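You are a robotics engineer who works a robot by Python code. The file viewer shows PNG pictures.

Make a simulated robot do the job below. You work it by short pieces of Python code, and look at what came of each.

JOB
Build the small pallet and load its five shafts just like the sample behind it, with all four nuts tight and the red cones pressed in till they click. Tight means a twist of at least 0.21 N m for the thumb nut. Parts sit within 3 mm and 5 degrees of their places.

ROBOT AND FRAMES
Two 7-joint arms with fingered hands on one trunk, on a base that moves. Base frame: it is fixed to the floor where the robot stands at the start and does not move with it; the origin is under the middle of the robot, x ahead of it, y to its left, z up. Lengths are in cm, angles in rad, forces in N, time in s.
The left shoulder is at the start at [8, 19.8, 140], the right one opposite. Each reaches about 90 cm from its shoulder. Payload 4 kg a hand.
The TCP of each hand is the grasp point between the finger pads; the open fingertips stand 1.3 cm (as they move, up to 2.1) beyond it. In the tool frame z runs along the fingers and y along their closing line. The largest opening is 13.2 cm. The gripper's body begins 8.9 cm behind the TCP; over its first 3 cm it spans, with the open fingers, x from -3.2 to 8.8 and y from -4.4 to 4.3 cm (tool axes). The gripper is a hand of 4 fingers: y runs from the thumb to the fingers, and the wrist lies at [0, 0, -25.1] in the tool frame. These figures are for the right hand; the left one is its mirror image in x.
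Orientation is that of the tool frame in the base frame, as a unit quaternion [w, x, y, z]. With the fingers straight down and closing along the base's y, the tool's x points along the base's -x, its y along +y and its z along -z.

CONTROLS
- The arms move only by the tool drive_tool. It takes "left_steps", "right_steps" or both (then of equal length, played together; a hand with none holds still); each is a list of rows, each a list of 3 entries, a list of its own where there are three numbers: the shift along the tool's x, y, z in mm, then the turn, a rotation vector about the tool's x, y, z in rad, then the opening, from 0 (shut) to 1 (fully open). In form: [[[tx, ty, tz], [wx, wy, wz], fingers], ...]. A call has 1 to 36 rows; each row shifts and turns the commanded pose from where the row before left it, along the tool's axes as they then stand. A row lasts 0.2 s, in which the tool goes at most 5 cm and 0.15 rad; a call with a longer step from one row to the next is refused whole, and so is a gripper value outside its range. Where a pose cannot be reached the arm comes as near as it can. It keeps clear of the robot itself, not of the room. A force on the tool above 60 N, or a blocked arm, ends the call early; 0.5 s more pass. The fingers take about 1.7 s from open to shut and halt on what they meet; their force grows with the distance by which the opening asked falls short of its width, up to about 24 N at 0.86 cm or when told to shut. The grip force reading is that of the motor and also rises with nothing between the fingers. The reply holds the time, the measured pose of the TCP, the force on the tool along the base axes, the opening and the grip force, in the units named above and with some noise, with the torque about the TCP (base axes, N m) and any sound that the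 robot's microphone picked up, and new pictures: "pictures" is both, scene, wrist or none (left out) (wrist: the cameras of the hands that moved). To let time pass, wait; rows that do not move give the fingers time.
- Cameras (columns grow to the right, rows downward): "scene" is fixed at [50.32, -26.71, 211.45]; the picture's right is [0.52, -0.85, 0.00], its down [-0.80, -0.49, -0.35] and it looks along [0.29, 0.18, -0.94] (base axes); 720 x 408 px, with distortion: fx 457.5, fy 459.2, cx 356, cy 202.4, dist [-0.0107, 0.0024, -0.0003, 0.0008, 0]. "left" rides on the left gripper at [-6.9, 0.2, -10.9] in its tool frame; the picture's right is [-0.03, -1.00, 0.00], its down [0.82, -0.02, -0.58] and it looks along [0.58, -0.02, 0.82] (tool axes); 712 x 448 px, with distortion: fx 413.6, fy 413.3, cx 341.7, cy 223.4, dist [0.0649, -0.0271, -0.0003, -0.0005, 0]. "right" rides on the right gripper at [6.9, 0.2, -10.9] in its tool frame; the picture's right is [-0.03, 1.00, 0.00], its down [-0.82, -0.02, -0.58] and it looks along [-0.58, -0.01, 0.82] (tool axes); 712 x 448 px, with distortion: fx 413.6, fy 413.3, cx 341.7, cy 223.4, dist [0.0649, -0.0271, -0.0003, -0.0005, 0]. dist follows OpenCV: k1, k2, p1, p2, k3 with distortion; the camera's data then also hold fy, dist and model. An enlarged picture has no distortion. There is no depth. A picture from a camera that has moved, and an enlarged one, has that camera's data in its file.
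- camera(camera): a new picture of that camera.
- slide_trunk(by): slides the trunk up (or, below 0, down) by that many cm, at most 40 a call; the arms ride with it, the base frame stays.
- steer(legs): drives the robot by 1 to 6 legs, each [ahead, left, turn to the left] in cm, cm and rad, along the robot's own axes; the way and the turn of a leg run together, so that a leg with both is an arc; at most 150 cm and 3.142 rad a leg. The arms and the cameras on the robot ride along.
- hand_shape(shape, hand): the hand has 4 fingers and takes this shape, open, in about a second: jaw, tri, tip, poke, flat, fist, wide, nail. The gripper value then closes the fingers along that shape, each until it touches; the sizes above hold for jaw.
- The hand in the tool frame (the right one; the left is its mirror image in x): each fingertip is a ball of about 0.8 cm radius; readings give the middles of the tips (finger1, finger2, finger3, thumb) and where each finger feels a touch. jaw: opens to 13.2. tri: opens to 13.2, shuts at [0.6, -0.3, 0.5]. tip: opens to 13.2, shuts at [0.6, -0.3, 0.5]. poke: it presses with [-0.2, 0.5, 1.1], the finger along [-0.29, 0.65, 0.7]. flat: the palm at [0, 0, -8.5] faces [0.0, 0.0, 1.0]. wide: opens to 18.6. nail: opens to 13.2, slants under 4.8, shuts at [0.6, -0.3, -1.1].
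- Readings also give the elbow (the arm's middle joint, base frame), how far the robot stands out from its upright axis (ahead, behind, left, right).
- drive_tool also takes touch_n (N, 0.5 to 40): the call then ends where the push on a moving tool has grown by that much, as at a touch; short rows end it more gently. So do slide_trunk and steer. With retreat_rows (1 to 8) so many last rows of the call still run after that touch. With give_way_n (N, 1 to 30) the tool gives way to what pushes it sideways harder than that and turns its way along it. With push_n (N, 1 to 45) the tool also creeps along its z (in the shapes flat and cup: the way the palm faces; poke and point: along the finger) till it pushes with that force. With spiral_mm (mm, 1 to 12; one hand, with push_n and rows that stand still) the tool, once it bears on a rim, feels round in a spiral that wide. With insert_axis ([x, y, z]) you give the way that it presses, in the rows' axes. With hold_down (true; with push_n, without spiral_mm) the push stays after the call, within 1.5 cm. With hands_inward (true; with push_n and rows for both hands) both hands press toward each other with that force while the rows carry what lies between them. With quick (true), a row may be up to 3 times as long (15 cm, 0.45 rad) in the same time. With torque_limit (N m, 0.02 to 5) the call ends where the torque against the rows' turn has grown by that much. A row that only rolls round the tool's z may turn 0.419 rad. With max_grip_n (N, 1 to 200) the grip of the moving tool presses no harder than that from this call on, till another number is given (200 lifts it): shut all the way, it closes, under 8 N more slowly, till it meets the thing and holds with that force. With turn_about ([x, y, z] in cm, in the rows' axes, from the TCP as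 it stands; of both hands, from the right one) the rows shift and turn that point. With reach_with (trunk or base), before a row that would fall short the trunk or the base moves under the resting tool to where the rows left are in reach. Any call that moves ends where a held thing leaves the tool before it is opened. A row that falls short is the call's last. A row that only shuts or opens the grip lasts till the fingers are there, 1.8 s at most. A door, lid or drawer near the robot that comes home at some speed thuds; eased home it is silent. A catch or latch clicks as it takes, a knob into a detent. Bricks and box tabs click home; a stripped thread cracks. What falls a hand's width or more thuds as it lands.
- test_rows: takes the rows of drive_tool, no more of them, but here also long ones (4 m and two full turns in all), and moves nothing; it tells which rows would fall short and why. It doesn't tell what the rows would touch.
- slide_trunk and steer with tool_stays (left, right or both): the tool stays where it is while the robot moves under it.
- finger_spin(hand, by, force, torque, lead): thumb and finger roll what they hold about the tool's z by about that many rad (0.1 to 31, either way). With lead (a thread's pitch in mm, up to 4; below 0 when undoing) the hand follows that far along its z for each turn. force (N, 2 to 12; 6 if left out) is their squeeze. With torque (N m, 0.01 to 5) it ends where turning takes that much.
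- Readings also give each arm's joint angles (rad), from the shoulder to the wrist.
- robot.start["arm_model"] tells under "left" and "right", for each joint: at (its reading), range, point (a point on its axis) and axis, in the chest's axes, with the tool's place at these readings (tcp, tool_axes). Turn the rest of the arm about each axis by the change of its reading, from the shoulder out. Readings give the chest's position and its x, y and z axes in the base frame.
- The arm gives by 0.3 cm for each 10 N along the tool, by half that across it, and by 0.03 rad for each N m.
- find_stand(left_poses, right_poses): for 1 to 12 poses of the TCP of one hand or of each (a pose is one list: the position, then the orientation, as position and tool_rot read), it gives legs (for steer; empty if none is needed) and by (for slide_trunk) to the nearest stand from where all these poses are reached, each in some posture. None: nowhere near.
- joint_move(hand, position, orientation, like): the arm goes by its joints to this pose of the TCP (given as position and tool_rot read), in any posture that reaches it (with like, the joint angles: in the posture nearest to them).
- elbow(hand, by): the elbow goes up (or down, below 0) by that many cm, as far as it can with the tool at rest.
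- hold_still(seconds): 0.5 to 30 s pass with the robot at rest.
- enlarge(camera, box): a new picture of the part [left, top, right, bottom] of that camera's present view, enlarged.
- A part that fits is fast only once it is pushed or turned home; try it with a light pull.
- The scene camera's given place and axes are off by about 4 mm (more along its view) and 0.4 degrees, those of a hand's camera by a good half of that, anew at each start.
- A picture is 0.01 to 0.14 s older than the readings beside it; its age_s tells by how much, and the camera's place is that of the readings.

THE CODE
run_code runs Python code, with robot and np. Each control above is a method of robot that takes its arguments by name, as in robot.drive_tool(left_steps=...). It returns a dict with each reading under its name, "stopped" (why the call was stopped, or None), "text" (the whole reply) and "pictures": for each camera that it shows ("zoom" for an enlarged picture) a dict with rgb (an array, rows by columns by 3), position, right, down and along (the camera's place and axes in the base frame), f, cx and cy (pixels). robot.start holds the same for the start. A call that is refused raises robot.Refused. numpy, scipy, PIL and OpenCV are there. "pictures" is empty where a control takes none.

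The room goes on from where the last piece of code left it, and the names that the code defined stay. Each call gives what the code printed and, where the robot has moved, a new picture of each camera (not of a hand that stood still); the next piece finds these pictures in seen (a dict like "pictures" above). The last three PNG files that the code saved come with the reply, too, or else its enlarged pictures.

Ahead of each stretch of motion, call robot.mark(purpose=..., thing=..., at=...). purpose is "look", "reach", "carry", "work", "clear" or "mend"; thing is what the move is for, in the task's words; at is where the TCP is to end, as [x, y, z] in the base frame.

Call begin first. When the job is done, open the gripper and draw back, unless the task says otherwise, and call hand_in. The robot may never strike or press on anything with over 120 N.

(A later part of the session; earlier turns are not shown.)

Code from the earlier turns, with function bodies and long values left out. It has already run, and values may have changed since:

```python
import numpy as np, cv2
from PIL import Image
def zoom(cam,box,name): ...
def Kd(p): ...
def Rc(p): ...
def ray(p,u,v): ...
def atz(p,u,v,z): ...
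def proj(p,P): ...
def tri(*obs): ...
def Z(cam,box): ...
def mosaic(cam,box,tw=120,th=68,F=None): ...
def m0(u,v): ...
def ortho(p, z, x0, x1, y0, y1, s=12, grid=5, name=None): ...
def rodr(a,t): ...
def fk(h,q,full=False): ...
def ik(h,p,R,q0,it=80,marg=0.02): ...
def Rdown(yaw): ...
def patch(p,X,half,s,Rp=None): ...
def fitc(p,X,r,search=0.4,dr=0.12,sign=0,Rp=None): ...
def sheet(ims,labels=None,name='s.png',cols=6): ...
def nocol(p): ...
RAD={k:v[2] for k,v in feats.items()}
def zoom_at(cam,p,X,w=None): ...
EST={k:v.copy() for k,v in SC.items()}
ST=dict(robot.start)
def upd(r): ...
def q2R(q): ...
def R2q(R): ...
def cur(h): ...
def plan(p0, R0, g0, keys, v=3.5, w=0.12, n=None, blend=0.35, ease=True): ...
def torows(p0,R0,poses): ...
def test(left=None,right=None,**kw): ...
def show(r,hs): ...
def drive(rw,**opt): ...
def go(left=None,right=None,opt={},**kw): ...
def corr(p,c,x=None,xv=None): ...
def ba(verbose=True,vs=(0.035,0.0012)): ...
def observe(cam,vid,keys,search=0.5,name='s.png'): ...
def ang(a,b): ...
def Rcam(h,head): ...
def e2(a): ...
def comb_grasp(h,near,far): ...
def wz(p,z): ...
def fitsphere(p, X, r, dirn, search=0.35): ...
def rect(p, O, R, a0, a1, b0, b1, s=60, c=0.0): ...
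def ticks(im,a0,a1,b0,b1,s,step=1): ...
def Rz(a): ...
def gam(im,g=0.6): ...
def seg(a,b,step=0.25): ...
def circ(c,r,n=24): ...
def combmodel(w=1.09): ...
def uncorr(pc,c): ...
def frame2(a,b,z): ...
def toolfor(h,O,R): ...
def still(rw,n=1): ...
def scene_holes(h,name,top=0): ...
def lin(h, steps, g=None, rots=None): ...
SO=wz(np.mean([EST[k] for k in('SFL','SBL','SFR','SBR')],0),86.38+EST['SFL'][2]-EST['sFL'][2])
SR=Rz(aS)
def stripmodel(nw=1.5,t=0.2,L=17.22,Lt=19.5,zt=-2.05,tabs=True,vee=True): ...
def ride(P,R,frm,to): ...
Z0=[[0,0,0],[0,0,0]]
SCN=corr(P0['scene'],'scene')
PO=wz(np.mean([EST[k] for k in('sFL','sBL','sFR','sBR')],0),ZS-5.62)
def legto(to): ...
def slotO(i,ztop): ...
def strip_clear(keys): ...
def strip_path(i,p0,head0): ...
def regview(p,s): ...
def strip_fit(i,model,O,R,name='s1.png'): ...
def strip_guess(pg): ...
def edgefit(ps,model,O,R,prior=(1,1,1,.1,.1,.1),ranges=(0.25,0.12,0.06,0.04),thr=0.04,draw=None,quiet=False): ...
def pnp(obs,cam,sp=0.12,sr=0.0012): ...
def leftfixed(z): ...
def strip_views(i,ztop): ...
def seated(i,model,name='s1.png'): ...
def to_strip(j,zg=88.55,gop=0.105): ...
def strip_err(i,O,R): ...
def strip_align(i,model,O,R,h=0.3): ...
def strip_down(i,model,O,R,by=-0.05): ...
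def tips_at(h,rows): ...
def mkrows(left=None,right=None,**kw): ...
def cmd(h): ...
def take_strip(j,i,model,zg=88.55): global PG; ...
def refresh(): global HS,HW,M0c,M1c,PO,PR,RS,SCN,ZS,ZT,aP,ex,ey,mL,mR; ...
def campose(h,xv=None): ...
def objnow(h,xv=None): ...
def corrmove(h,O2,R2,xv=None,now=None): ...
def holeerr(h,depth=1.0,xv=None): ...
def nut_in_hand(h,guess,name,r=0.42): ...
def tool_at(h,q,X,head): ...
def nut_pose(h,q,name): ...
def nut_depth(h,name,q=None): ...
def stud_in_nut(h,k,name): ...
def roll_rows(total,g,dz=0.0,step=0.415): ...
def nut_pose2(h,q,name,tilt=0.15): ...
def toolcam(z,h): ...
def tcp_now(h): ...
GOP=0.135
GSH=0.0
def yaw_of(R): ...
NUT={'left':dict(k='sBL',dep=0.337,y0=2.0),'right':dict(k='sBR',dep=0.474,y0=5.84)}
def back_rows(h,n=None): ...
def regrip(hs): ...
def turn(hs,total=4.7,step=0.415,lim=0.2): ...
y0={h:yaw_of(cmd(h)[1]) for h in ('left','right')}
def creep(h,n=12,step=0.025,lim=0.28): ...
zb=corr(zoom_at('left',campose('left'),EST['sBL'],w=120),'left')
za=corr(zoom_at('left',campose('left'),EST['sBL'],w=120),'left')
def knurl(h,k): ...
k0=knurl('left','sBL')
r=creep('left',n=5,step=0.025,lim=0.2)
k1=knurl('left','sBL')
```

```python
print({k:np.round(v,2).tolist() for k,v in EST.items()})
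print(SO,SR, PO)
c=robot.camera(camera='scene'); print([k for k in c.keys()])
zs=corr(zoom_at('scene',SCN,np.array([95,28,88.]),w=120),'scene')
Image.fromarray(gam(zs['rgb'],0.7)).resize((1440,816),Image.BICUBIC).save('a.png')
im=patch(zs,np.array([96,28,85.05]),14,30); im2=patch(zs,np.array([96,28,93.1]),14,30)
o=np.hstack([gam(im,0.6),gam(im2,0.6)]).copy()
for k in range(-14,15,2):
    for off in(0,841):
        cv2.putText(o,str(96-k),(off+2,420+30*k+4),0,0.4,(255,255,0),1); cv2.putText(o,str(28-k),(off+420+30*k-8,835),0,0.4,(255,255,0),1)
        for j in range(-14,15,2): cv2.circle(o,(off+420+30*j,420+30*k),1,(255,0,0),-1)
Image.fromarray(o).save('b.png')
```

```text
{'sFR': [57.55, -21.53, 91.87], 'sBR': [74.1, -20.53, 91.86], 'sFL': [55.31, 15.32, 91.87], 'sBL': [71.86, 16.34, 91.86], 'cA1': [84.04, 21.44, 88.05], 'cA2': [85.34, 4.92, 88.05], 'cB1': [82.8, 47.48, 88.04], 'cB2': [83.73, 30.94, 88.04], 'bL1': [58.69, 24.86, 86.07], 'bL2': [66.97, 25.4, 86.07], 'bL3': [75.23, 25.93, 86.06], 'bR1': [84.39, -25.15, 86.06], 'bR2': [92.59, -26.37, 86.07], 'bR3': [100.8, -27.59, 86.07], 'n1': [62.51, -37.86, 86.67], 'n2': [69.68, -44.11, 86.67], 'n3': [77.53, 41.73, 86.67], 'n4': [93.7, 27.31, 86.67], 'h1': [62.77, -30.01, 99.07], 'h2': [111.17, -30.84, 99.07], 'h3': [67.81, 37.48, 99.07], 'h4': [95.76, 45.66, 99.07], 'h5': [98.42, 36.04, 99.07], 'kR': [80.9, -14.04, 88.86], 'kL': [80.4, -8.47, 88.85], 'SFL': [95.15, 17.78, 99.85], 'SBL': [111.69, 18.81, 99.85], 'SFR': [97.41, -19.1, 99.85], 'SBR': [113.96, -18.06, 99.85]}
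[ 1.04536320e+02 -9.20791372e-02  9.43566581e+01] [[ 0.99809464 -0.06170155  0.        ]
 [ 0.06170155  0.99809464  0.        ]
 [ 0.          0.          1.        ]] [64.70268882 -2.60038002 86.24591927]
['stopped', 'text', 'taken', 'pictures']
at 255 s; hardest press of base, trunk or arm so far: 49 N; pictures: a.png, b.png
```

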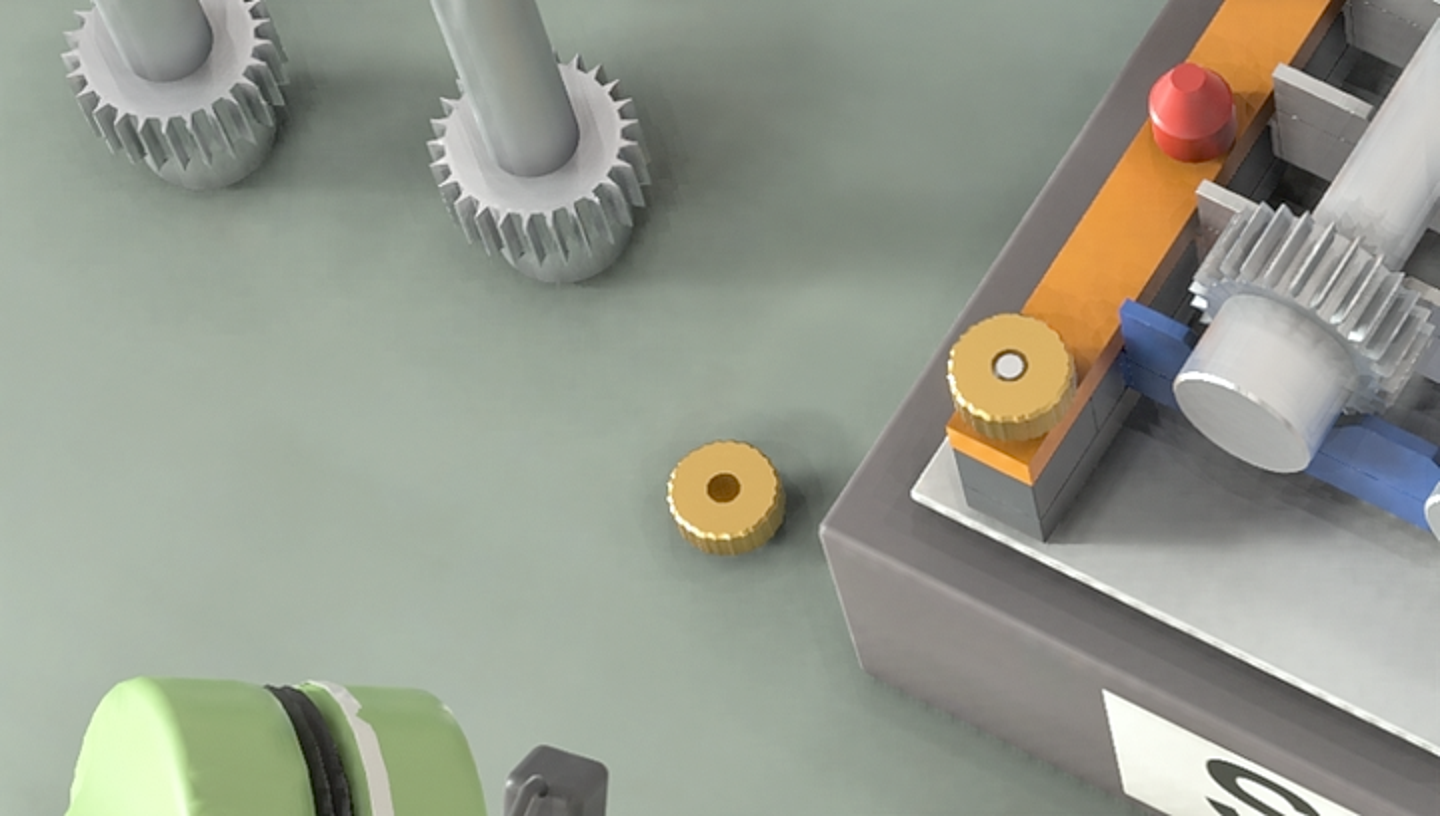

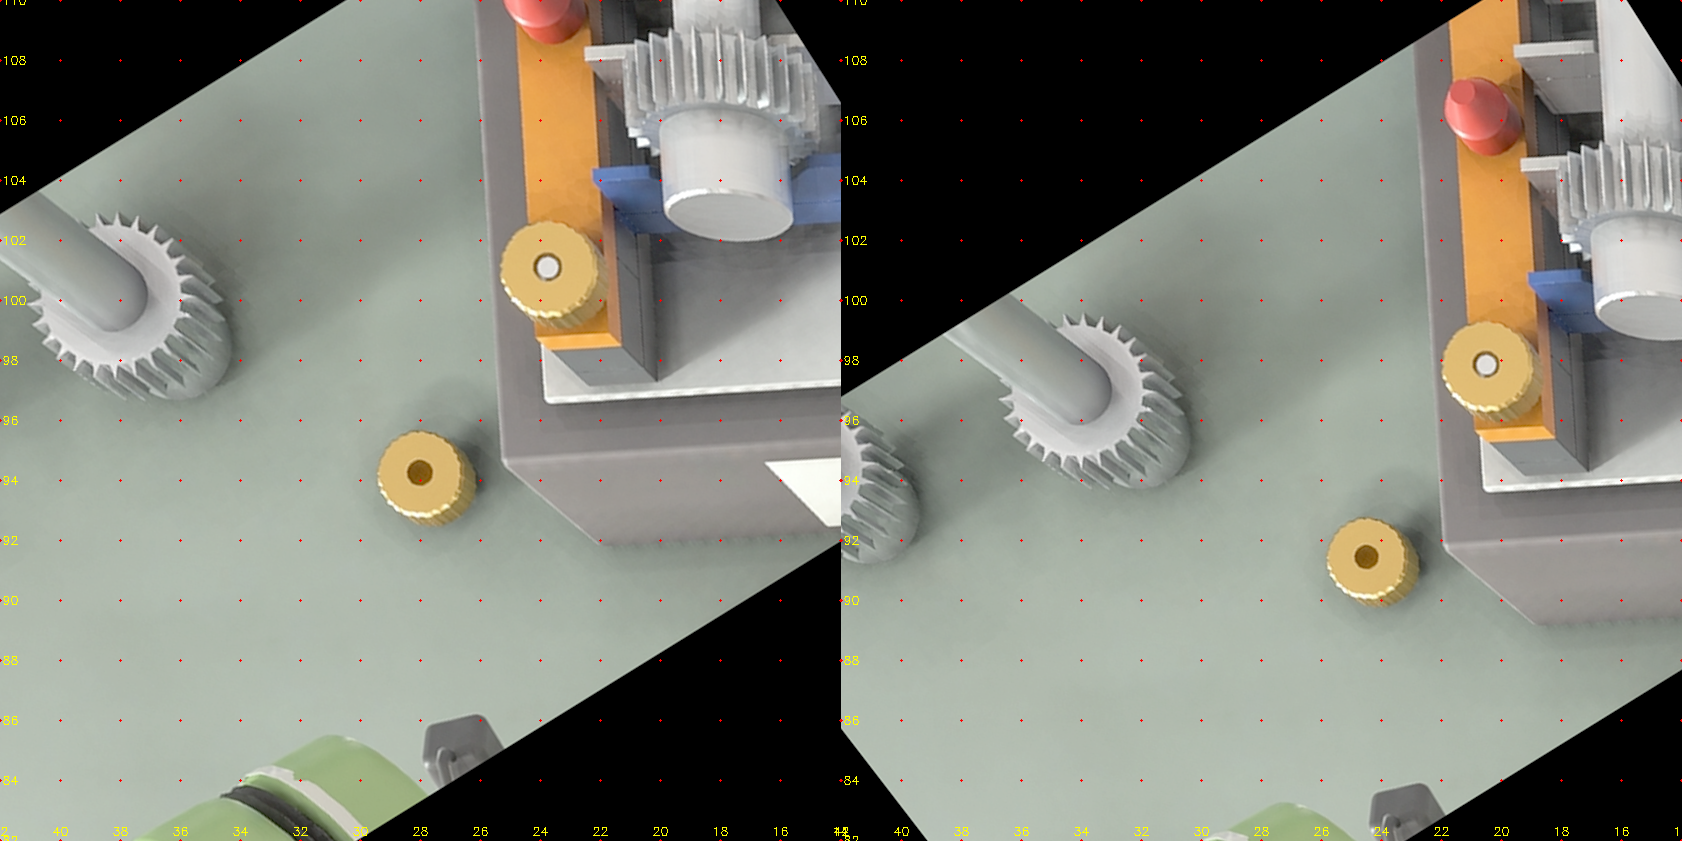

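```python
NUT['right']['dep']=0.11
qL=np.array([-1.8,0,0.]); qR=np.array([1.8,0,0.])
hd4=-1.82
Pn4,Rn4=tool_at('left',qL,wz(EST['n4'],86.65),hd4); print(Pn4)
c,R=cmd('left'); y=yaw_of(R); yt=(yaw_of(Rn4)-y)%(2*np.pi); print(y,yt)
rr,n=back_rows('right'); 
rr=[Z0+[GOP]]+rr+[Z0+[GSH]]*3+roll_rows(4.7,GSH,dz=0.094); print(len(rr))
keys=[(wz(c,95.5),Rdown(y+0.25),None),([76,23,97],Rdown(y+yt*0.35),0.29),([81,28,97],Rdown(y+yt*0.65),None),([86,29.05,95.5],Rdown(y+yt*0.88),None),(wz(Pn4,92.5),Rn4,None)]
ll=[Z0+[GOP]]*2+torows(c,R,plan(c,R,GOP,keys,n=34,w=0.14))
print(max(np.linalg.norm(r[1]) for r in ll))
rr=rr+[Z0+[GSH]]*(36-len(rr))
print(robot.test_rows(left_steps=ll,right_steps=rr)['text'])
l2=ll[:-1]+[[list(np.array(ll[-1][0])+[0,0,58.5]),ll[-1][1],ll[-1][2]]]
print(robot.test_rows(left_steps=l2)['text'])
```

```text
[94.14238858 29.05814458 86.65      ]
-2.926937280777576 4.248529934367369
31
0.1327666342139113
every row is in reach
left fingertips at the last pose, as now bent (base frame): [[94.5, 27.1, 91.9], [94.7, 30.8, 92.3], [94.1, 31.0, 92.0], [94.0, 27.1, 92.4]]
right fingertips at the last pose, as now bent (base frame): [[75.4, -19.2, 91.2], [73.5, -22.3, 91.4], [72.9, -22.0, 91.3], [75.1, -18.9, 91.6]]
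left hand would fall short: row 36 (row 36: the arm is stretched; short by 0.8 cm and 0.0 rad; the last pose is in reach with the trunk moved by -5.0 cm; with reach_with the robot looks for a place from which the rows are in reach)
left fingertips at the last pose, as now bent (base frame): [[94.5, 27.1, 86.1], [94.7, 30.8, 86.5], [94.1, 31.0, 86.2], [94.0, 27.1, 86.6]]
at 255 s; hardest press of base, trunk or arm so far: 49 N; pictures: scene
```

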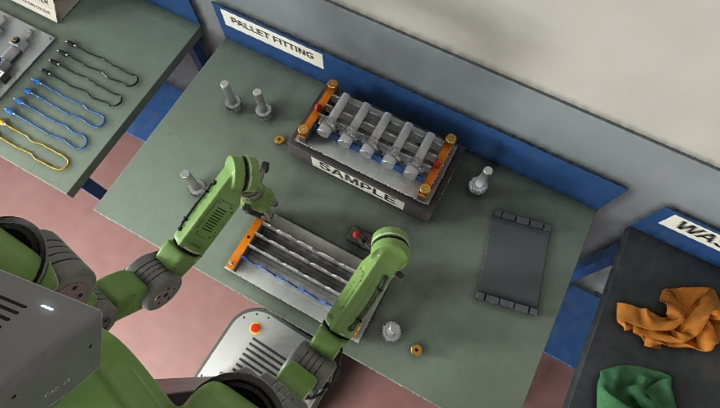

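```python
robot.mark(purpose='work',thing='right rear nut (left hand goes on to the next nut)',at=[float(x) for x in wz(EST['sBR'],91.8)])
r=drive({'left_steps':ll,'right_steps':rr})
if not r['stopped']:
    NUT['right']['dep']-=0.094
    stud_in_nut('right','sBR','r.png')
```

```text
stopped: None | t 264.2
  left [94.2  29.03 92.6 ] yaw 1.3226 z [-0.0012  0.0016 -1.    ] F [0.0, 0.4, -0.4] T [0.0, 0.04, -0.02] gap 3.58 grip 0.1 q [0.113, 0.932, -0.131, 0.778, 2.519, 1.918, 2.15]
  right [ 74.11 -20.59  91.63] yaw 1.1361 z [-0.0022  0.0034 -1.    ] F [3.4, 0.3, 0.8] T [0.03, -0.04, 0.0] gap 0.01 grip 23.7 q [0.084, -0.007, 0.304, 1.667, 2.101, 2.573, 2.463]
  > left joints allow a turn about the tool's z of: [5.236, -0.698]
  > right joints allow a turn about the tool's z of: [0.524, -5.76]
  > hardest press of base, trunk or arm so far: 49 N
  > stops so far: 1
right stud top below nut top 0.046 r 0.418 0.294 nut in tool [ 0.19  0.06 -0.28]
at 264 s; hardest press of base, trunk or arm so far: 49 N; pictures: scene, right, left, r.png
```

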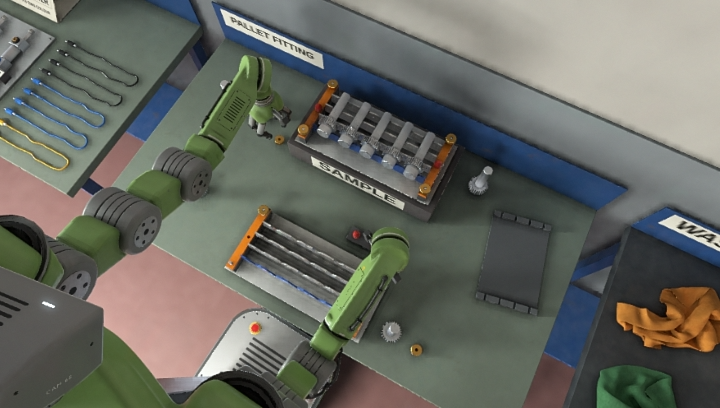

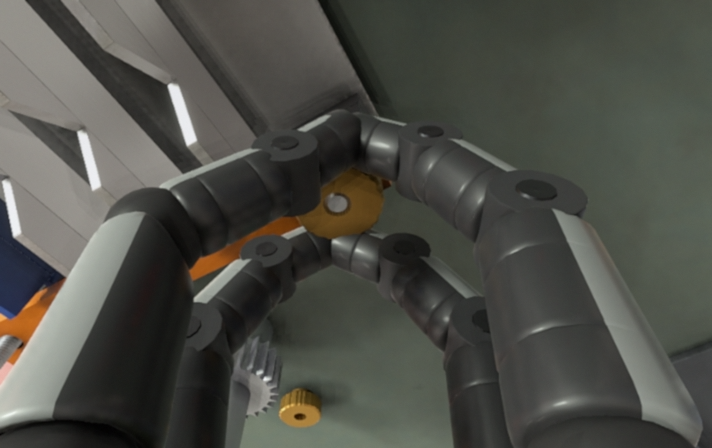

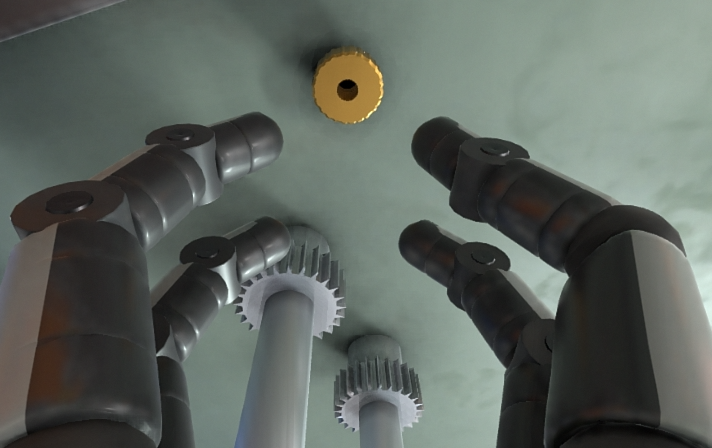

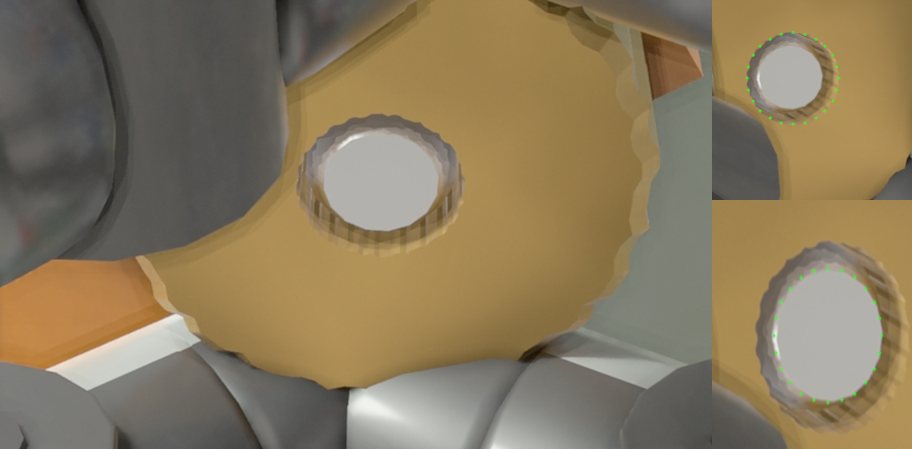

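```python
NUT['right']['dep']=0.07
rr,n=back_rows('right')
r=drive({'right_steps':rr})
if not r['stopped']:
    y=yaw_of(cmd('right')[1])
    rows=roll_rows(1.6,GSH,dz=0.03,step=0.4)+roll_rows(3.25,GSH,dz=0.05,step=0.13)
    r=drive({'right_steps':rows},torque_limit=0.14)
    print('turned',(y-yaw_of(cmd('right')[1]))%(2*np.pi))
    stud_in_nut('right','sBR','r.png')
```

```text
stopped: None | t 269.1
  right [ 74.04 -20.55  91.86] yaw -0.4434 z [-0.0074  0.0037 -1.    ] F [-2.1, 1.0, 0.7] T [0.17, 0.04, 0.0] gap 0.01 grip 18.0 q [0.084, -0.38, 1.073, 1.089, 2.346, 2.236, -1.998]
  > right_touch: [[1.62, 0.12, 0.29], [-1.42, 0.34, 0.29], [-1.4, -0.25, 0.36], -]
  > right joints allow a turn about the tool's z of: [5.236, -1.047]
  > hardest press of base, trunk or arm so far: 49 N
  > stops so far: 1
stopped: stopped in row 20 (right hand): the torque grew by the amount asked; the commanded pose is now the measured one | t 273.9
  right [ 74.17 -20.55  91.92] yaw 2.3315 z [ 0.  0. -1.] F [1.2, 0.6, -0.1] T [0.02, 0.0, 0.09] gap 0.01 grip 23.7 q [0.08, -0.122, 0.532, 1.52, 2.159, 2.496, 1.33]
  > right joints allow a turn about the tool's z of: [1.745, -4.538]
  > hardest press of base, trunk or arm so far: 49 N
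  > stops so far: 1
  > stopped in row 20 (right hand): the torque grew by the amount asked; the commanded pose is now the measured one
turned 3.5110284988614486
right stud top below nut top -0.031 r 0.417 0.29 nut in tool [ 0.19 -0.05  0.09]
at 274 s; hardest press of base, trunk or arm so far: 49 N; pictures: scene, right, r.png
```

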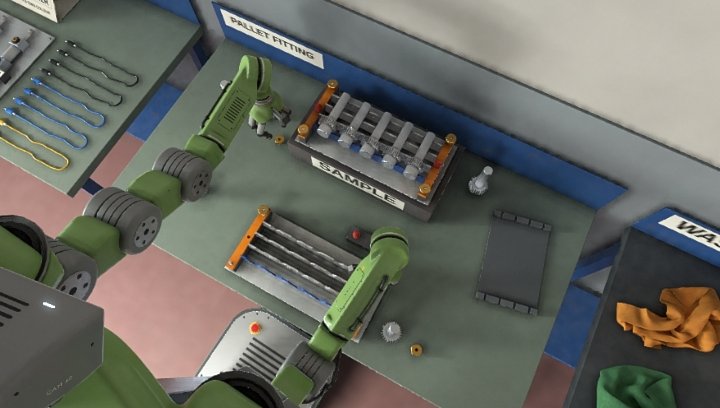

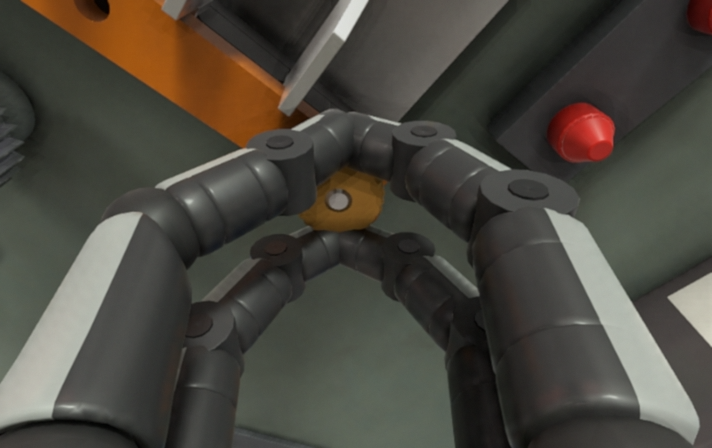

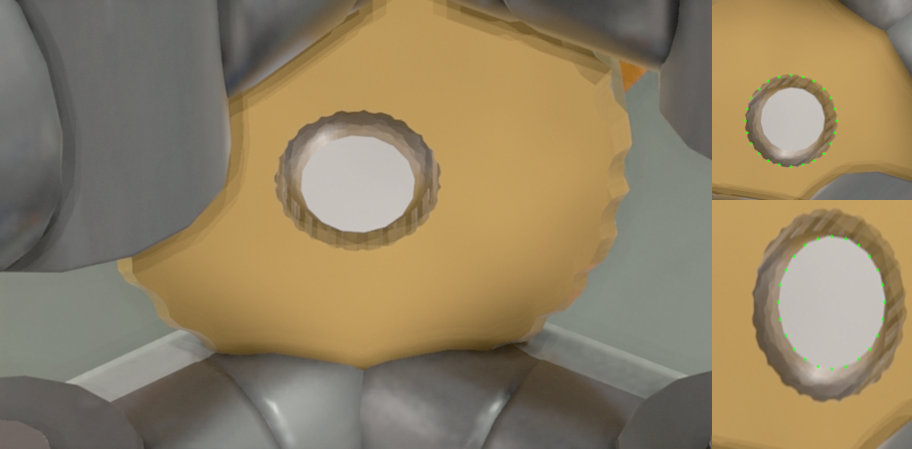

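```python
pr=campose('right'); zc1=corr(zoom_at('right',pr,EST['kR']-[0,0,1],w=150),'right')
k0=knurl('right','sBR')
r=creep('right',n=11,step=0.03,lim=0.3)
k1=knurl('right','sBR')
Image.fromarray(np.vstack([k0,k1])).save('l.png')
pr=campose('right'); zc2=corr(zoom_at('right',pr,EST['kR']-[0,0,1],w=150),'right')
Image.fromarray(np.hstack([gam(zc1['rgb'],0.7),gam(zc2['rgb'],0.7)])).save('c.png')
```

```text
stopped: None | t 276.9
  right [ 74.19 -20.6   91.78] yaw 2.0011 z [ 0.0017 -0.0011 -1.    ] F [3.4, -1.2, -0.5] T [0.07, 0.0, 0.01] gap 0.01 grip 24.1 q [0.08, -0.094, 0.476, 1.559, 2.147, 2.513, 1.649]
  > left_mean force: [0.31, 0.14, -0.03]
  > right_mean force: [3.52, -1.27, -0.18]
  > right joints allow a turn about the tool's z of: [1.396, -4.887]
  > hardest press of base, trunk or arm so far: 49 N
  > stops so far: 1
right turned 0.33 [[1.75, 0.5, 0.53], [-1.81, 0.6, 0.44], [-1.83, 0.02, 0.26], [2.03, 0.1, 0.13]]
at 277 s; hardest press of base, trunk or arm so far: 49 N; pictures: scene, right, l.png, c.png
```

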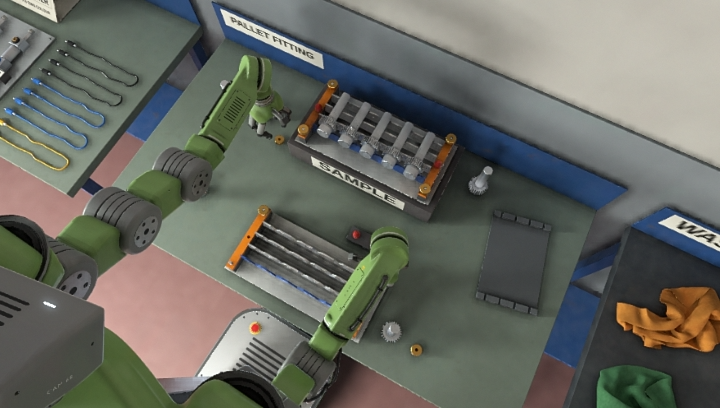

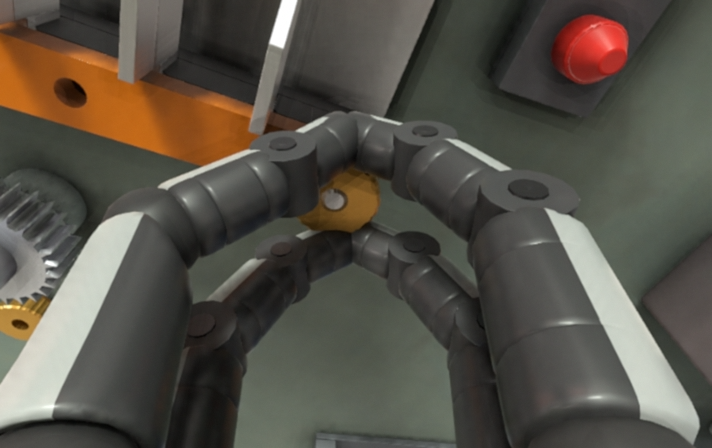

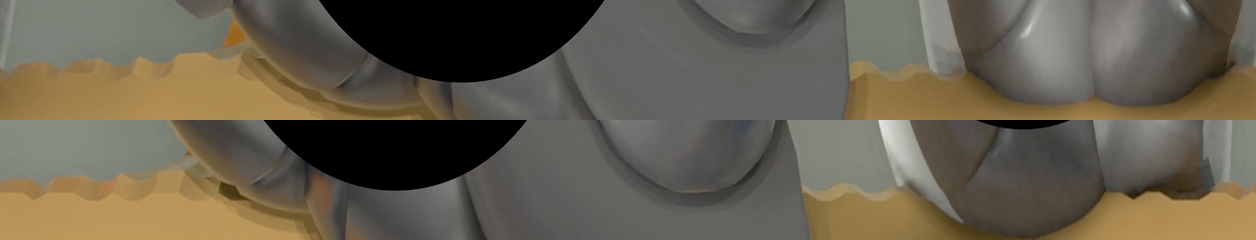

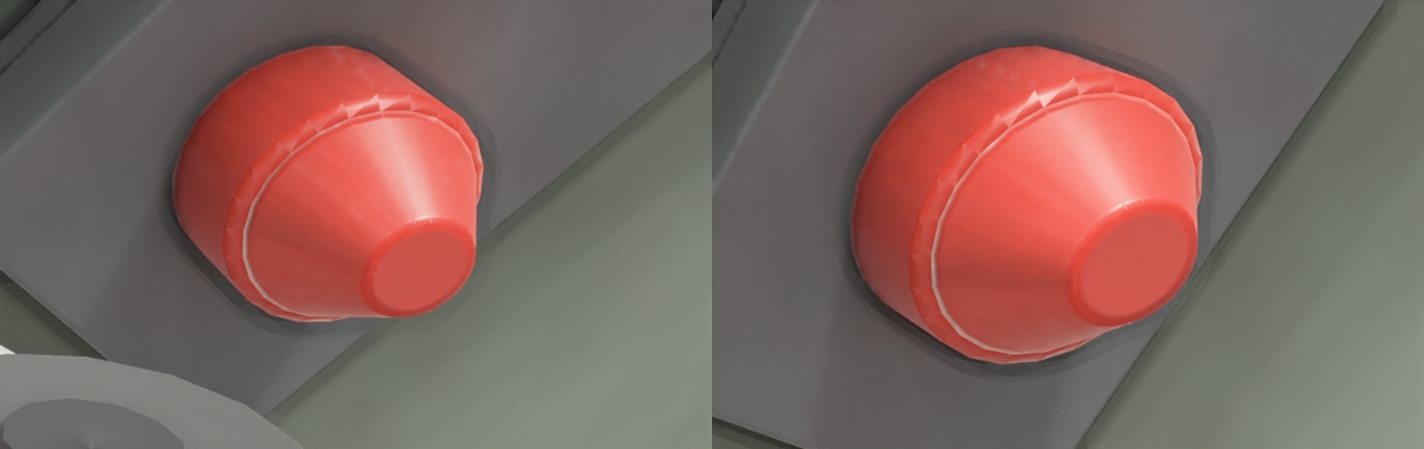

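```python
k0=knurl('right','sBR')
r=creep('right',n=17,step=0.065,lim=0.2)
k1=knurl('right','sBR')
Image.fromarray(np.vstack([k0,k1])).save('l.png')
stud_in_nut('right','sBR','r.png')
```

```text
stopped: stopped in row 5 (right hand): the torque grew by the amount asked; the commanded pose is now the measured one | t 278.7
  right [ 74.32 -20.57  91.86] yaw 1.7237 z [ 0.0011  0.0043 -1.    ] F [3.3, -1.1, 0.0] T [0.08, 0.03, 0.11] gap 0.01 grip 23.4 q [0.086, -0.068, 0.433, 1.585, 2.14, 2.531, 1.911]
  > right joints allow a turn about the tool's z of: [1.047, -5.236]
  > hardest press of base, trunk or arm so far: 49 N
  > stops so far: 1
  > stopped in row 5 (right hand): the torque grew by the amount asked; the commanded pose is now the measured one
right turned 0.28 [[1.75, 0.5, 0.53], [-1.81, 0.6, 0.44], [-1.81, 0.09, 0.3], [2.0, 0.02, 0.18]]
right stud top below nut top -0.046 r 0.411 0.29 nut in tool [ 0.22 -0.12  0.05]
at 279 s; hardest press of base, trunk or arm so far: 49 N; pictures: scene, right, l.png, r.png
```

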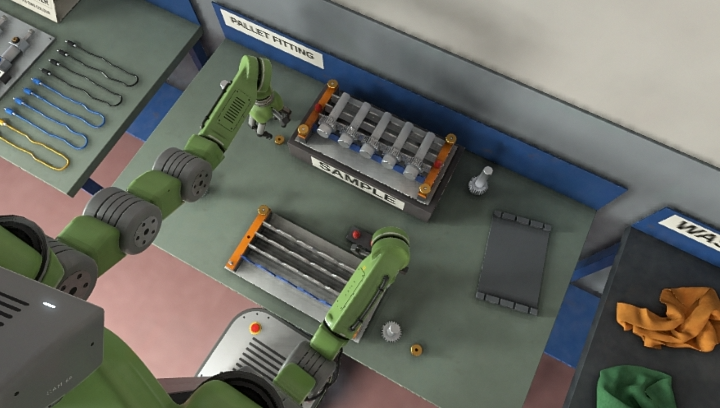

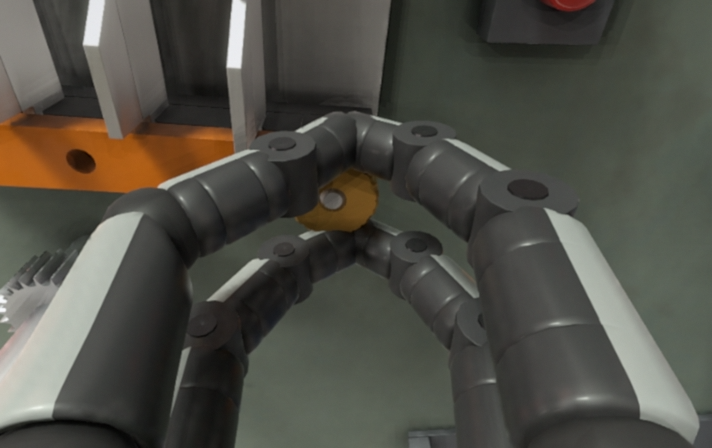

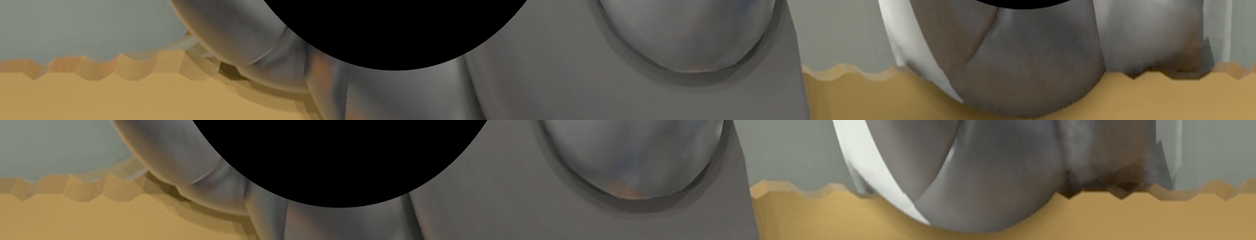

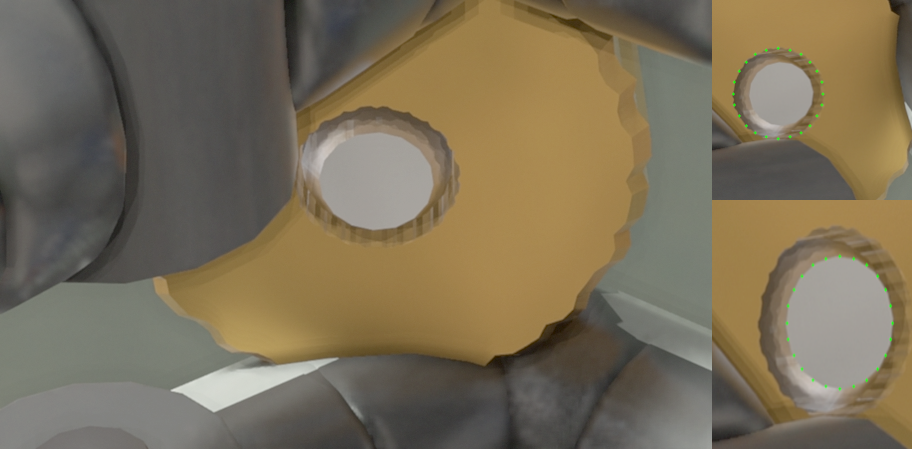

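```python
k0=knurl('right','sBR')
r=creep('right',n=8,step=0.03,lim=0.3)
k1=knurl('right','sBR')
Image.fromarray(np.vstack([k0,k1])).save('l.png')
```

```text
stopped: None | t 280.7
  right [ 74.33 -20.65  91.9 ] yaw 1.4845 z [ 0.006   0.0082 -0.9999] F [6.7, -2.1, 0.3] T [0.1, -0.02, 0.16] gap 0.01 grip 23.9 q [0.089, -0.052, 0.396, 1.614, 2.136, 2.539, 2.138]
  > left_mean force: [0.58, 0.06, 0.33]
  > right_mean force: [6.97, -2.0, -0.67]
  > right joints allow a turn about the tool's z of: [0.873, -5.411]
  > hardest press of base, trunk or arm so far: 49 N
  > stops so far: 1
right turned 0.24 [[1.77, 0.71, 0.63], [-1.81, 0.6, 0.44], [-1.81, 0.09, 0.3], [2.04, 0.18, 0.2]]
at 281 s; hardest press of base, trunk or arm so far: 49 N; pictures: scene, right, l.png
```

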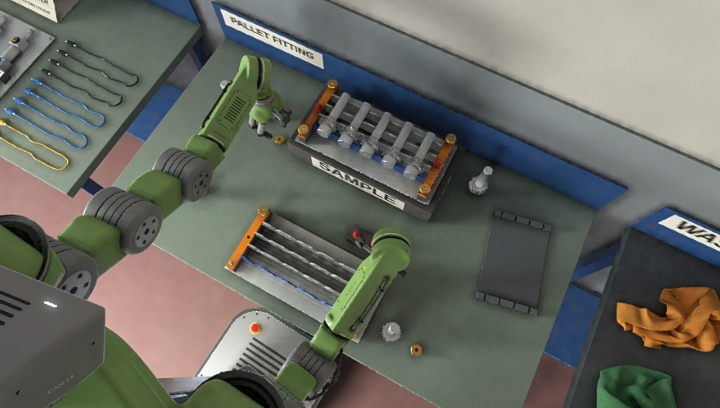

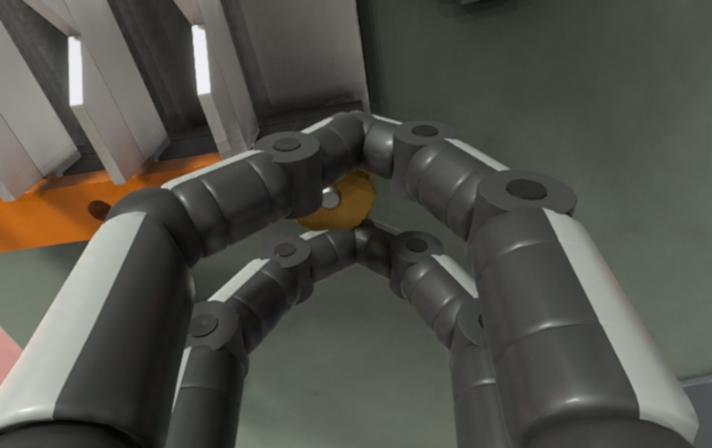

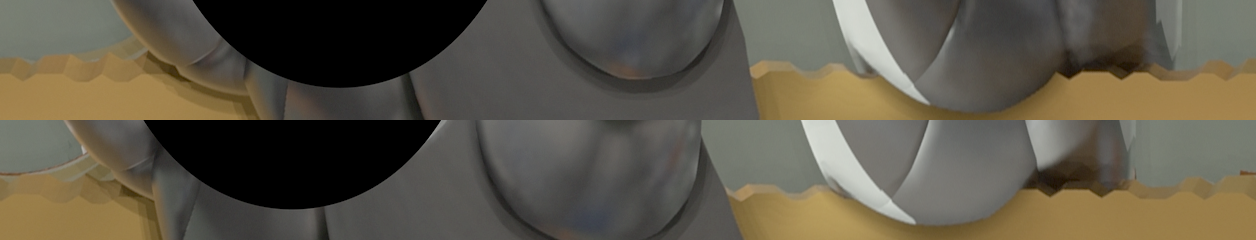

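```python
k0=k1
r=creep('right',n=7,step=0.03,lim=0.22)
k1=knurl('right','sBR')
Image.fromarray(np.vstack([k0,k1])).save('l.png')
```

```text
stopped: None | t 283.0
  right [ 74.4  -20.73  92.07] yaw 1.2770 z [ 0.0088  0.0016 -1.    ] F [6.0, -6.2, 0.5] T [0.04, 0.0, 0.28] gap 0.01 grip 24.3 q [0.086, -0.035, 0.365, 1.632, 2.121, 2.548, 2.337]
  > left_mean force: [-0.45, -0.26, -0.33]
  > right_mean force: [6.19, -5.69, 0.44]
  > right joints allow a turn about the tool's z of: [0.698, -5.585]
  > hardest press of base, trunk or arm so far: 49 N
  > stops so far: 1
right turned 0.21 [[1.77, 0.47, 0.57], [-1.81, 0.66, 0.5], [-1.69, 0.2, 0.34], [2.04, 0.18, 0.2]]
at 283 s; hardest press of base, trunk or arm so far: 49 N; pictures: scene, right, l.png
```

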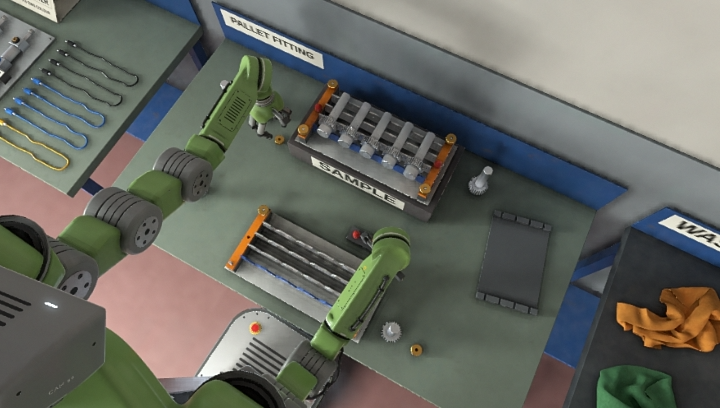

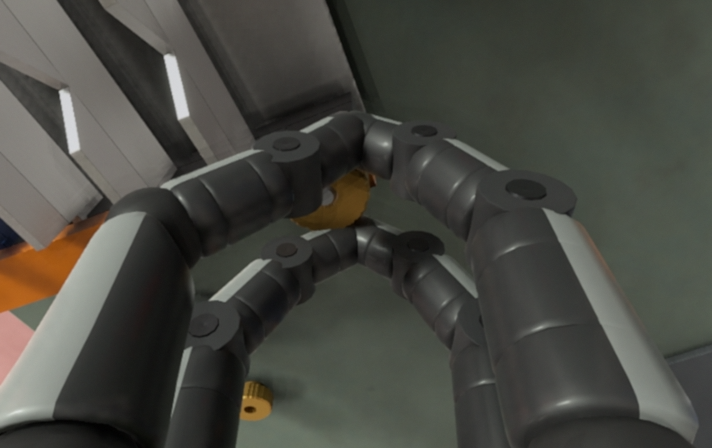

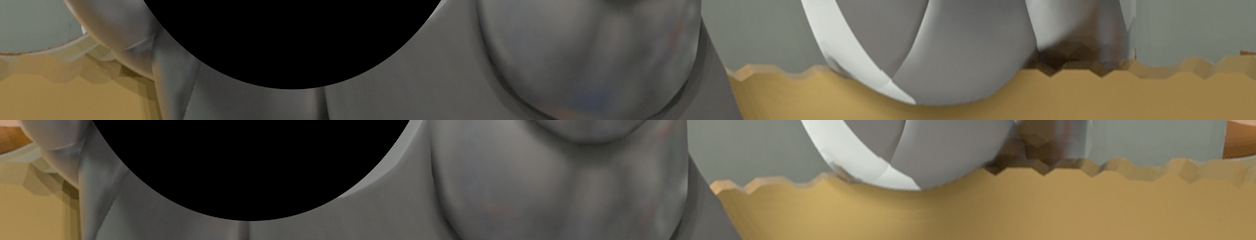

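```python
def tq(hs,n=4):
    T={h:[] for h in hs}
    for i in range(n):
        upd(robot.hold_still(seconds=0.5))
        for h in hs: T[h].append(ST[h+'_torque'][2])
    print({h:(T[h],round(np.mean(T[h]),3)) for h in hs})
tq(['left','right'],3)
```

```text
{'left': ([-0.01, -0.01, 0.0], np.float64(-0.007)), 'right': ([0.3, 0.32, 0.25], np.float64(0.29))}
at 285 s; hardest press of base, trunk or arm so far: 49 N; pictures: scene
```

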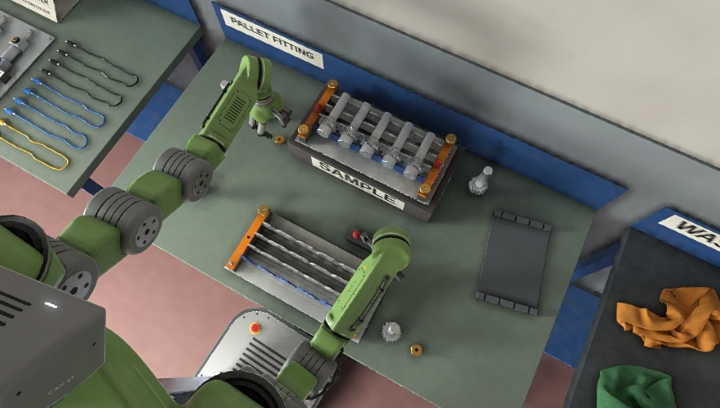

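```python
def see(h,k,r=None,search=0.5,name=None,X=None,w=None):
    X=EST[k] if X is None else X
    z=corr(zoom_at(h,campose(h) if h!='scene' else SCN,X,w=w),h); Xc,rr,ov=fitc(z,X,r or RAD[k],search=search,dr=0.06)
    print(h,k,Xc.round(2),(Xc-X).round(2),round(rr,3))
    if name: Image.fromarray(np.hstack([gam(z['rgb'],0.7)[:400],cv2.resize(ov,(400,400))])).save(name)
    return Xc
X4=see('left','n4',name='l.png')
hd1=2.35
Pn1,Rn1=tool_at('right',qR,wz(EST['n1'],86.65),hd1); print(Pn1)
c,R=cmd('right'); y=yaw_of(R)
keys=[(wz(c,95.0),None,None),([74.5,-30,97],Rdown(y+0.45*(hd1-y)),0.29),([70,-40.5,96],Rdown(y+0.85*(hd1-y)),None),(wz(Pn1,92.6),Rn1,None)]
rr=[Z0+[GOP]]+torows(c,R,plan(c,R,GOP,keys,v=3.0))
print(len(rr),robot.test_rows(right_steps=rr)['text'])
robot.mark(purpose='reach',thing='nut for the right front stud',at=[float(x) for x in Pn1])
r=drive({'right_steps':rr})
X1=see('right','n1',name='r.png')
for k in('sFL','sFR'): see('scene',k,search=0.3)
```

```text
left n4 [93.85 27.19 86.67] [ 0.16 -0.12  0.  ] 0.429
[ 63.77217881 -39.14392599  86.65      ]
15 every row is in reach
right fingertips at the last pose, as now bent (base frame): [[62.8, -37.5, 92.0], [65.5, -40.0, 92.1], [65.1, -40.4, 92.3], [62.5, -37.6, 92.5]]
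stopped: None | t 290.0
  right [ 63.78 -39.26  92.47] yaw 2.3468 z [-0.0015 -0.0037 -1.    ] F [-0.5, 1.4, 0.1] T [0.01, 0.0, -0.01] gap 3.87 grip 0.1 q [0.67, -0.403, 0.892, 1.395, 2.225, 2.403, 0.794]
  > right joints allow a turn about the tool's z of: [2.443, -4.014]
  > hardest press of base, trunk or arm so far: 49 N
  > stops so far: 1
right n1 [ 62.44 -37.87  86.67] [-0.07 -0.    0.  ] 0.425
scene sFL [55.25 15.36 91.87] [-0.05  0.05  0.  ] 0.336
scene sFR [ 57.53 -21.54  91.87] [-0.02 -0.    0.  ] 0.296
at 290 s; hardest press of base, trunk or arm so far: 49 N; pictures: scene, right, l.png, r.png
```

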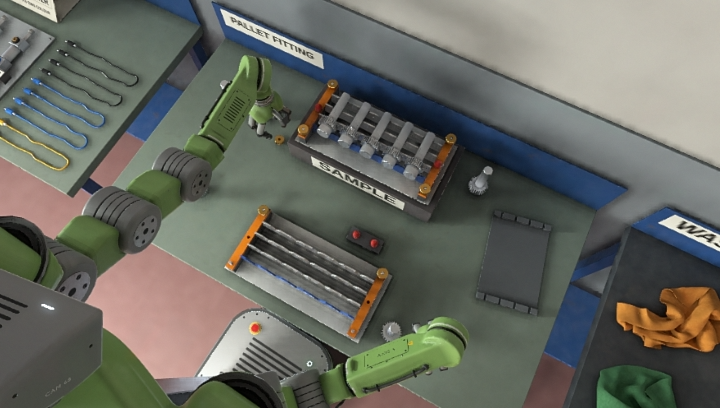

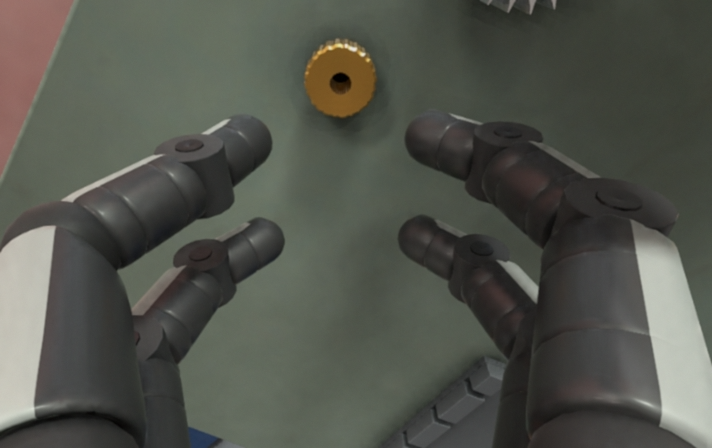

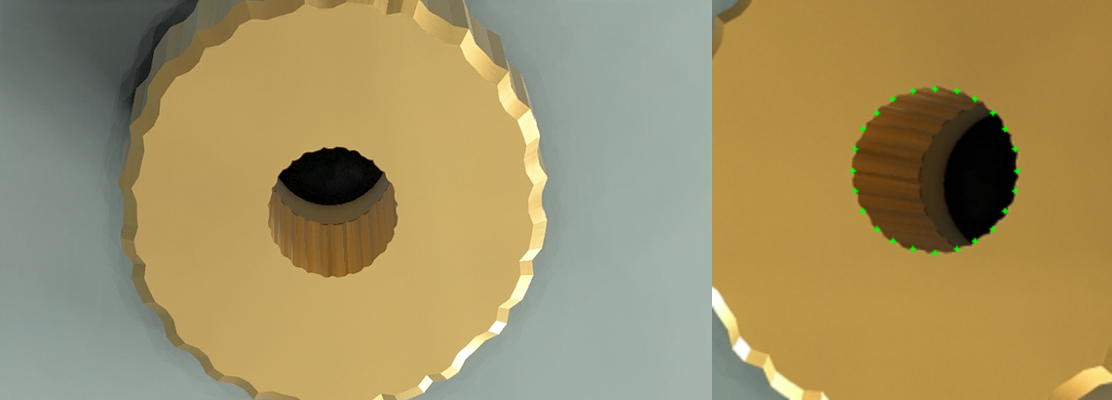

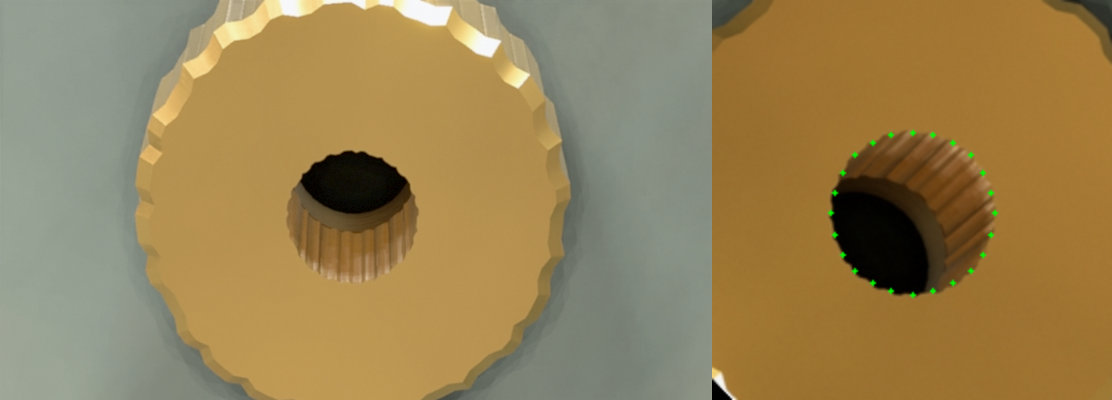

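```python
M2=mosaic('scene',[200,60,510,360])
robot.mark(purpose='reach',thing='the two front nuts',at=[float(x) for x in Pn4])
r=upd(robot.slide_trunk(by=-4.2,touch_n=6)); show(r,['left','right'])
X4=see('left','n4',name='l.png'); X1=see('right','n1',name='r.png')
print(ST['left_fingertips'],ST['right_fingertips'],ST['chest position'])
```

```text
stopped: None | t 293.2
  left [94.13 28.99 88.46] yaw 1.3226 z [-0.0012  0.0016 -1.    ] F [0.0, -0.1, 0.6] T [0.01, 0.0, 0.02] gap 3.58 grip 0.1 q [0.115, 0.96, -0.176, 0.784, 2.527, 1.902, 2.157]
  right [ 63.84 -39.13  88.5 ] yaw 2.3468 z [-0.0023 -0.0055 -1.    ] F [1.2, -0.4, 0.2] T [-0.03, 0.03, -0.02] gap 3.87 grip 0.0 q [0.668, -0.412, 0.908, 1.377, 2.239, 2.384, 0.81]
  > hardest press of base, trunk or arm so far: 49 N
  > stops so far: 1
left n4 [93.78 27.26 86.67] [ 0.08 -0.06  0.  ] 0.43
right n1 [ 62.59 -37.8   86.67] [0.09 0.06 0.  ] 0.428
[[-1.8, 2.67, 0.47], [1.78, 2.59, 0.59], [1.82, -2.67, 0.67], [-1.89, -2.56, 0.56]] [[1.81, 2.76, 0.48], [-1.87, 2.71, 0.52], [-1.8, -2.68, 0.48], [1.79, -2.71, 0.48]] [28.23, 1.65, 136.41]
at 293 s; hardest press of base, trunk or arm so far: 49 N; pictures: scene, right, left, l.png, r.png
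```

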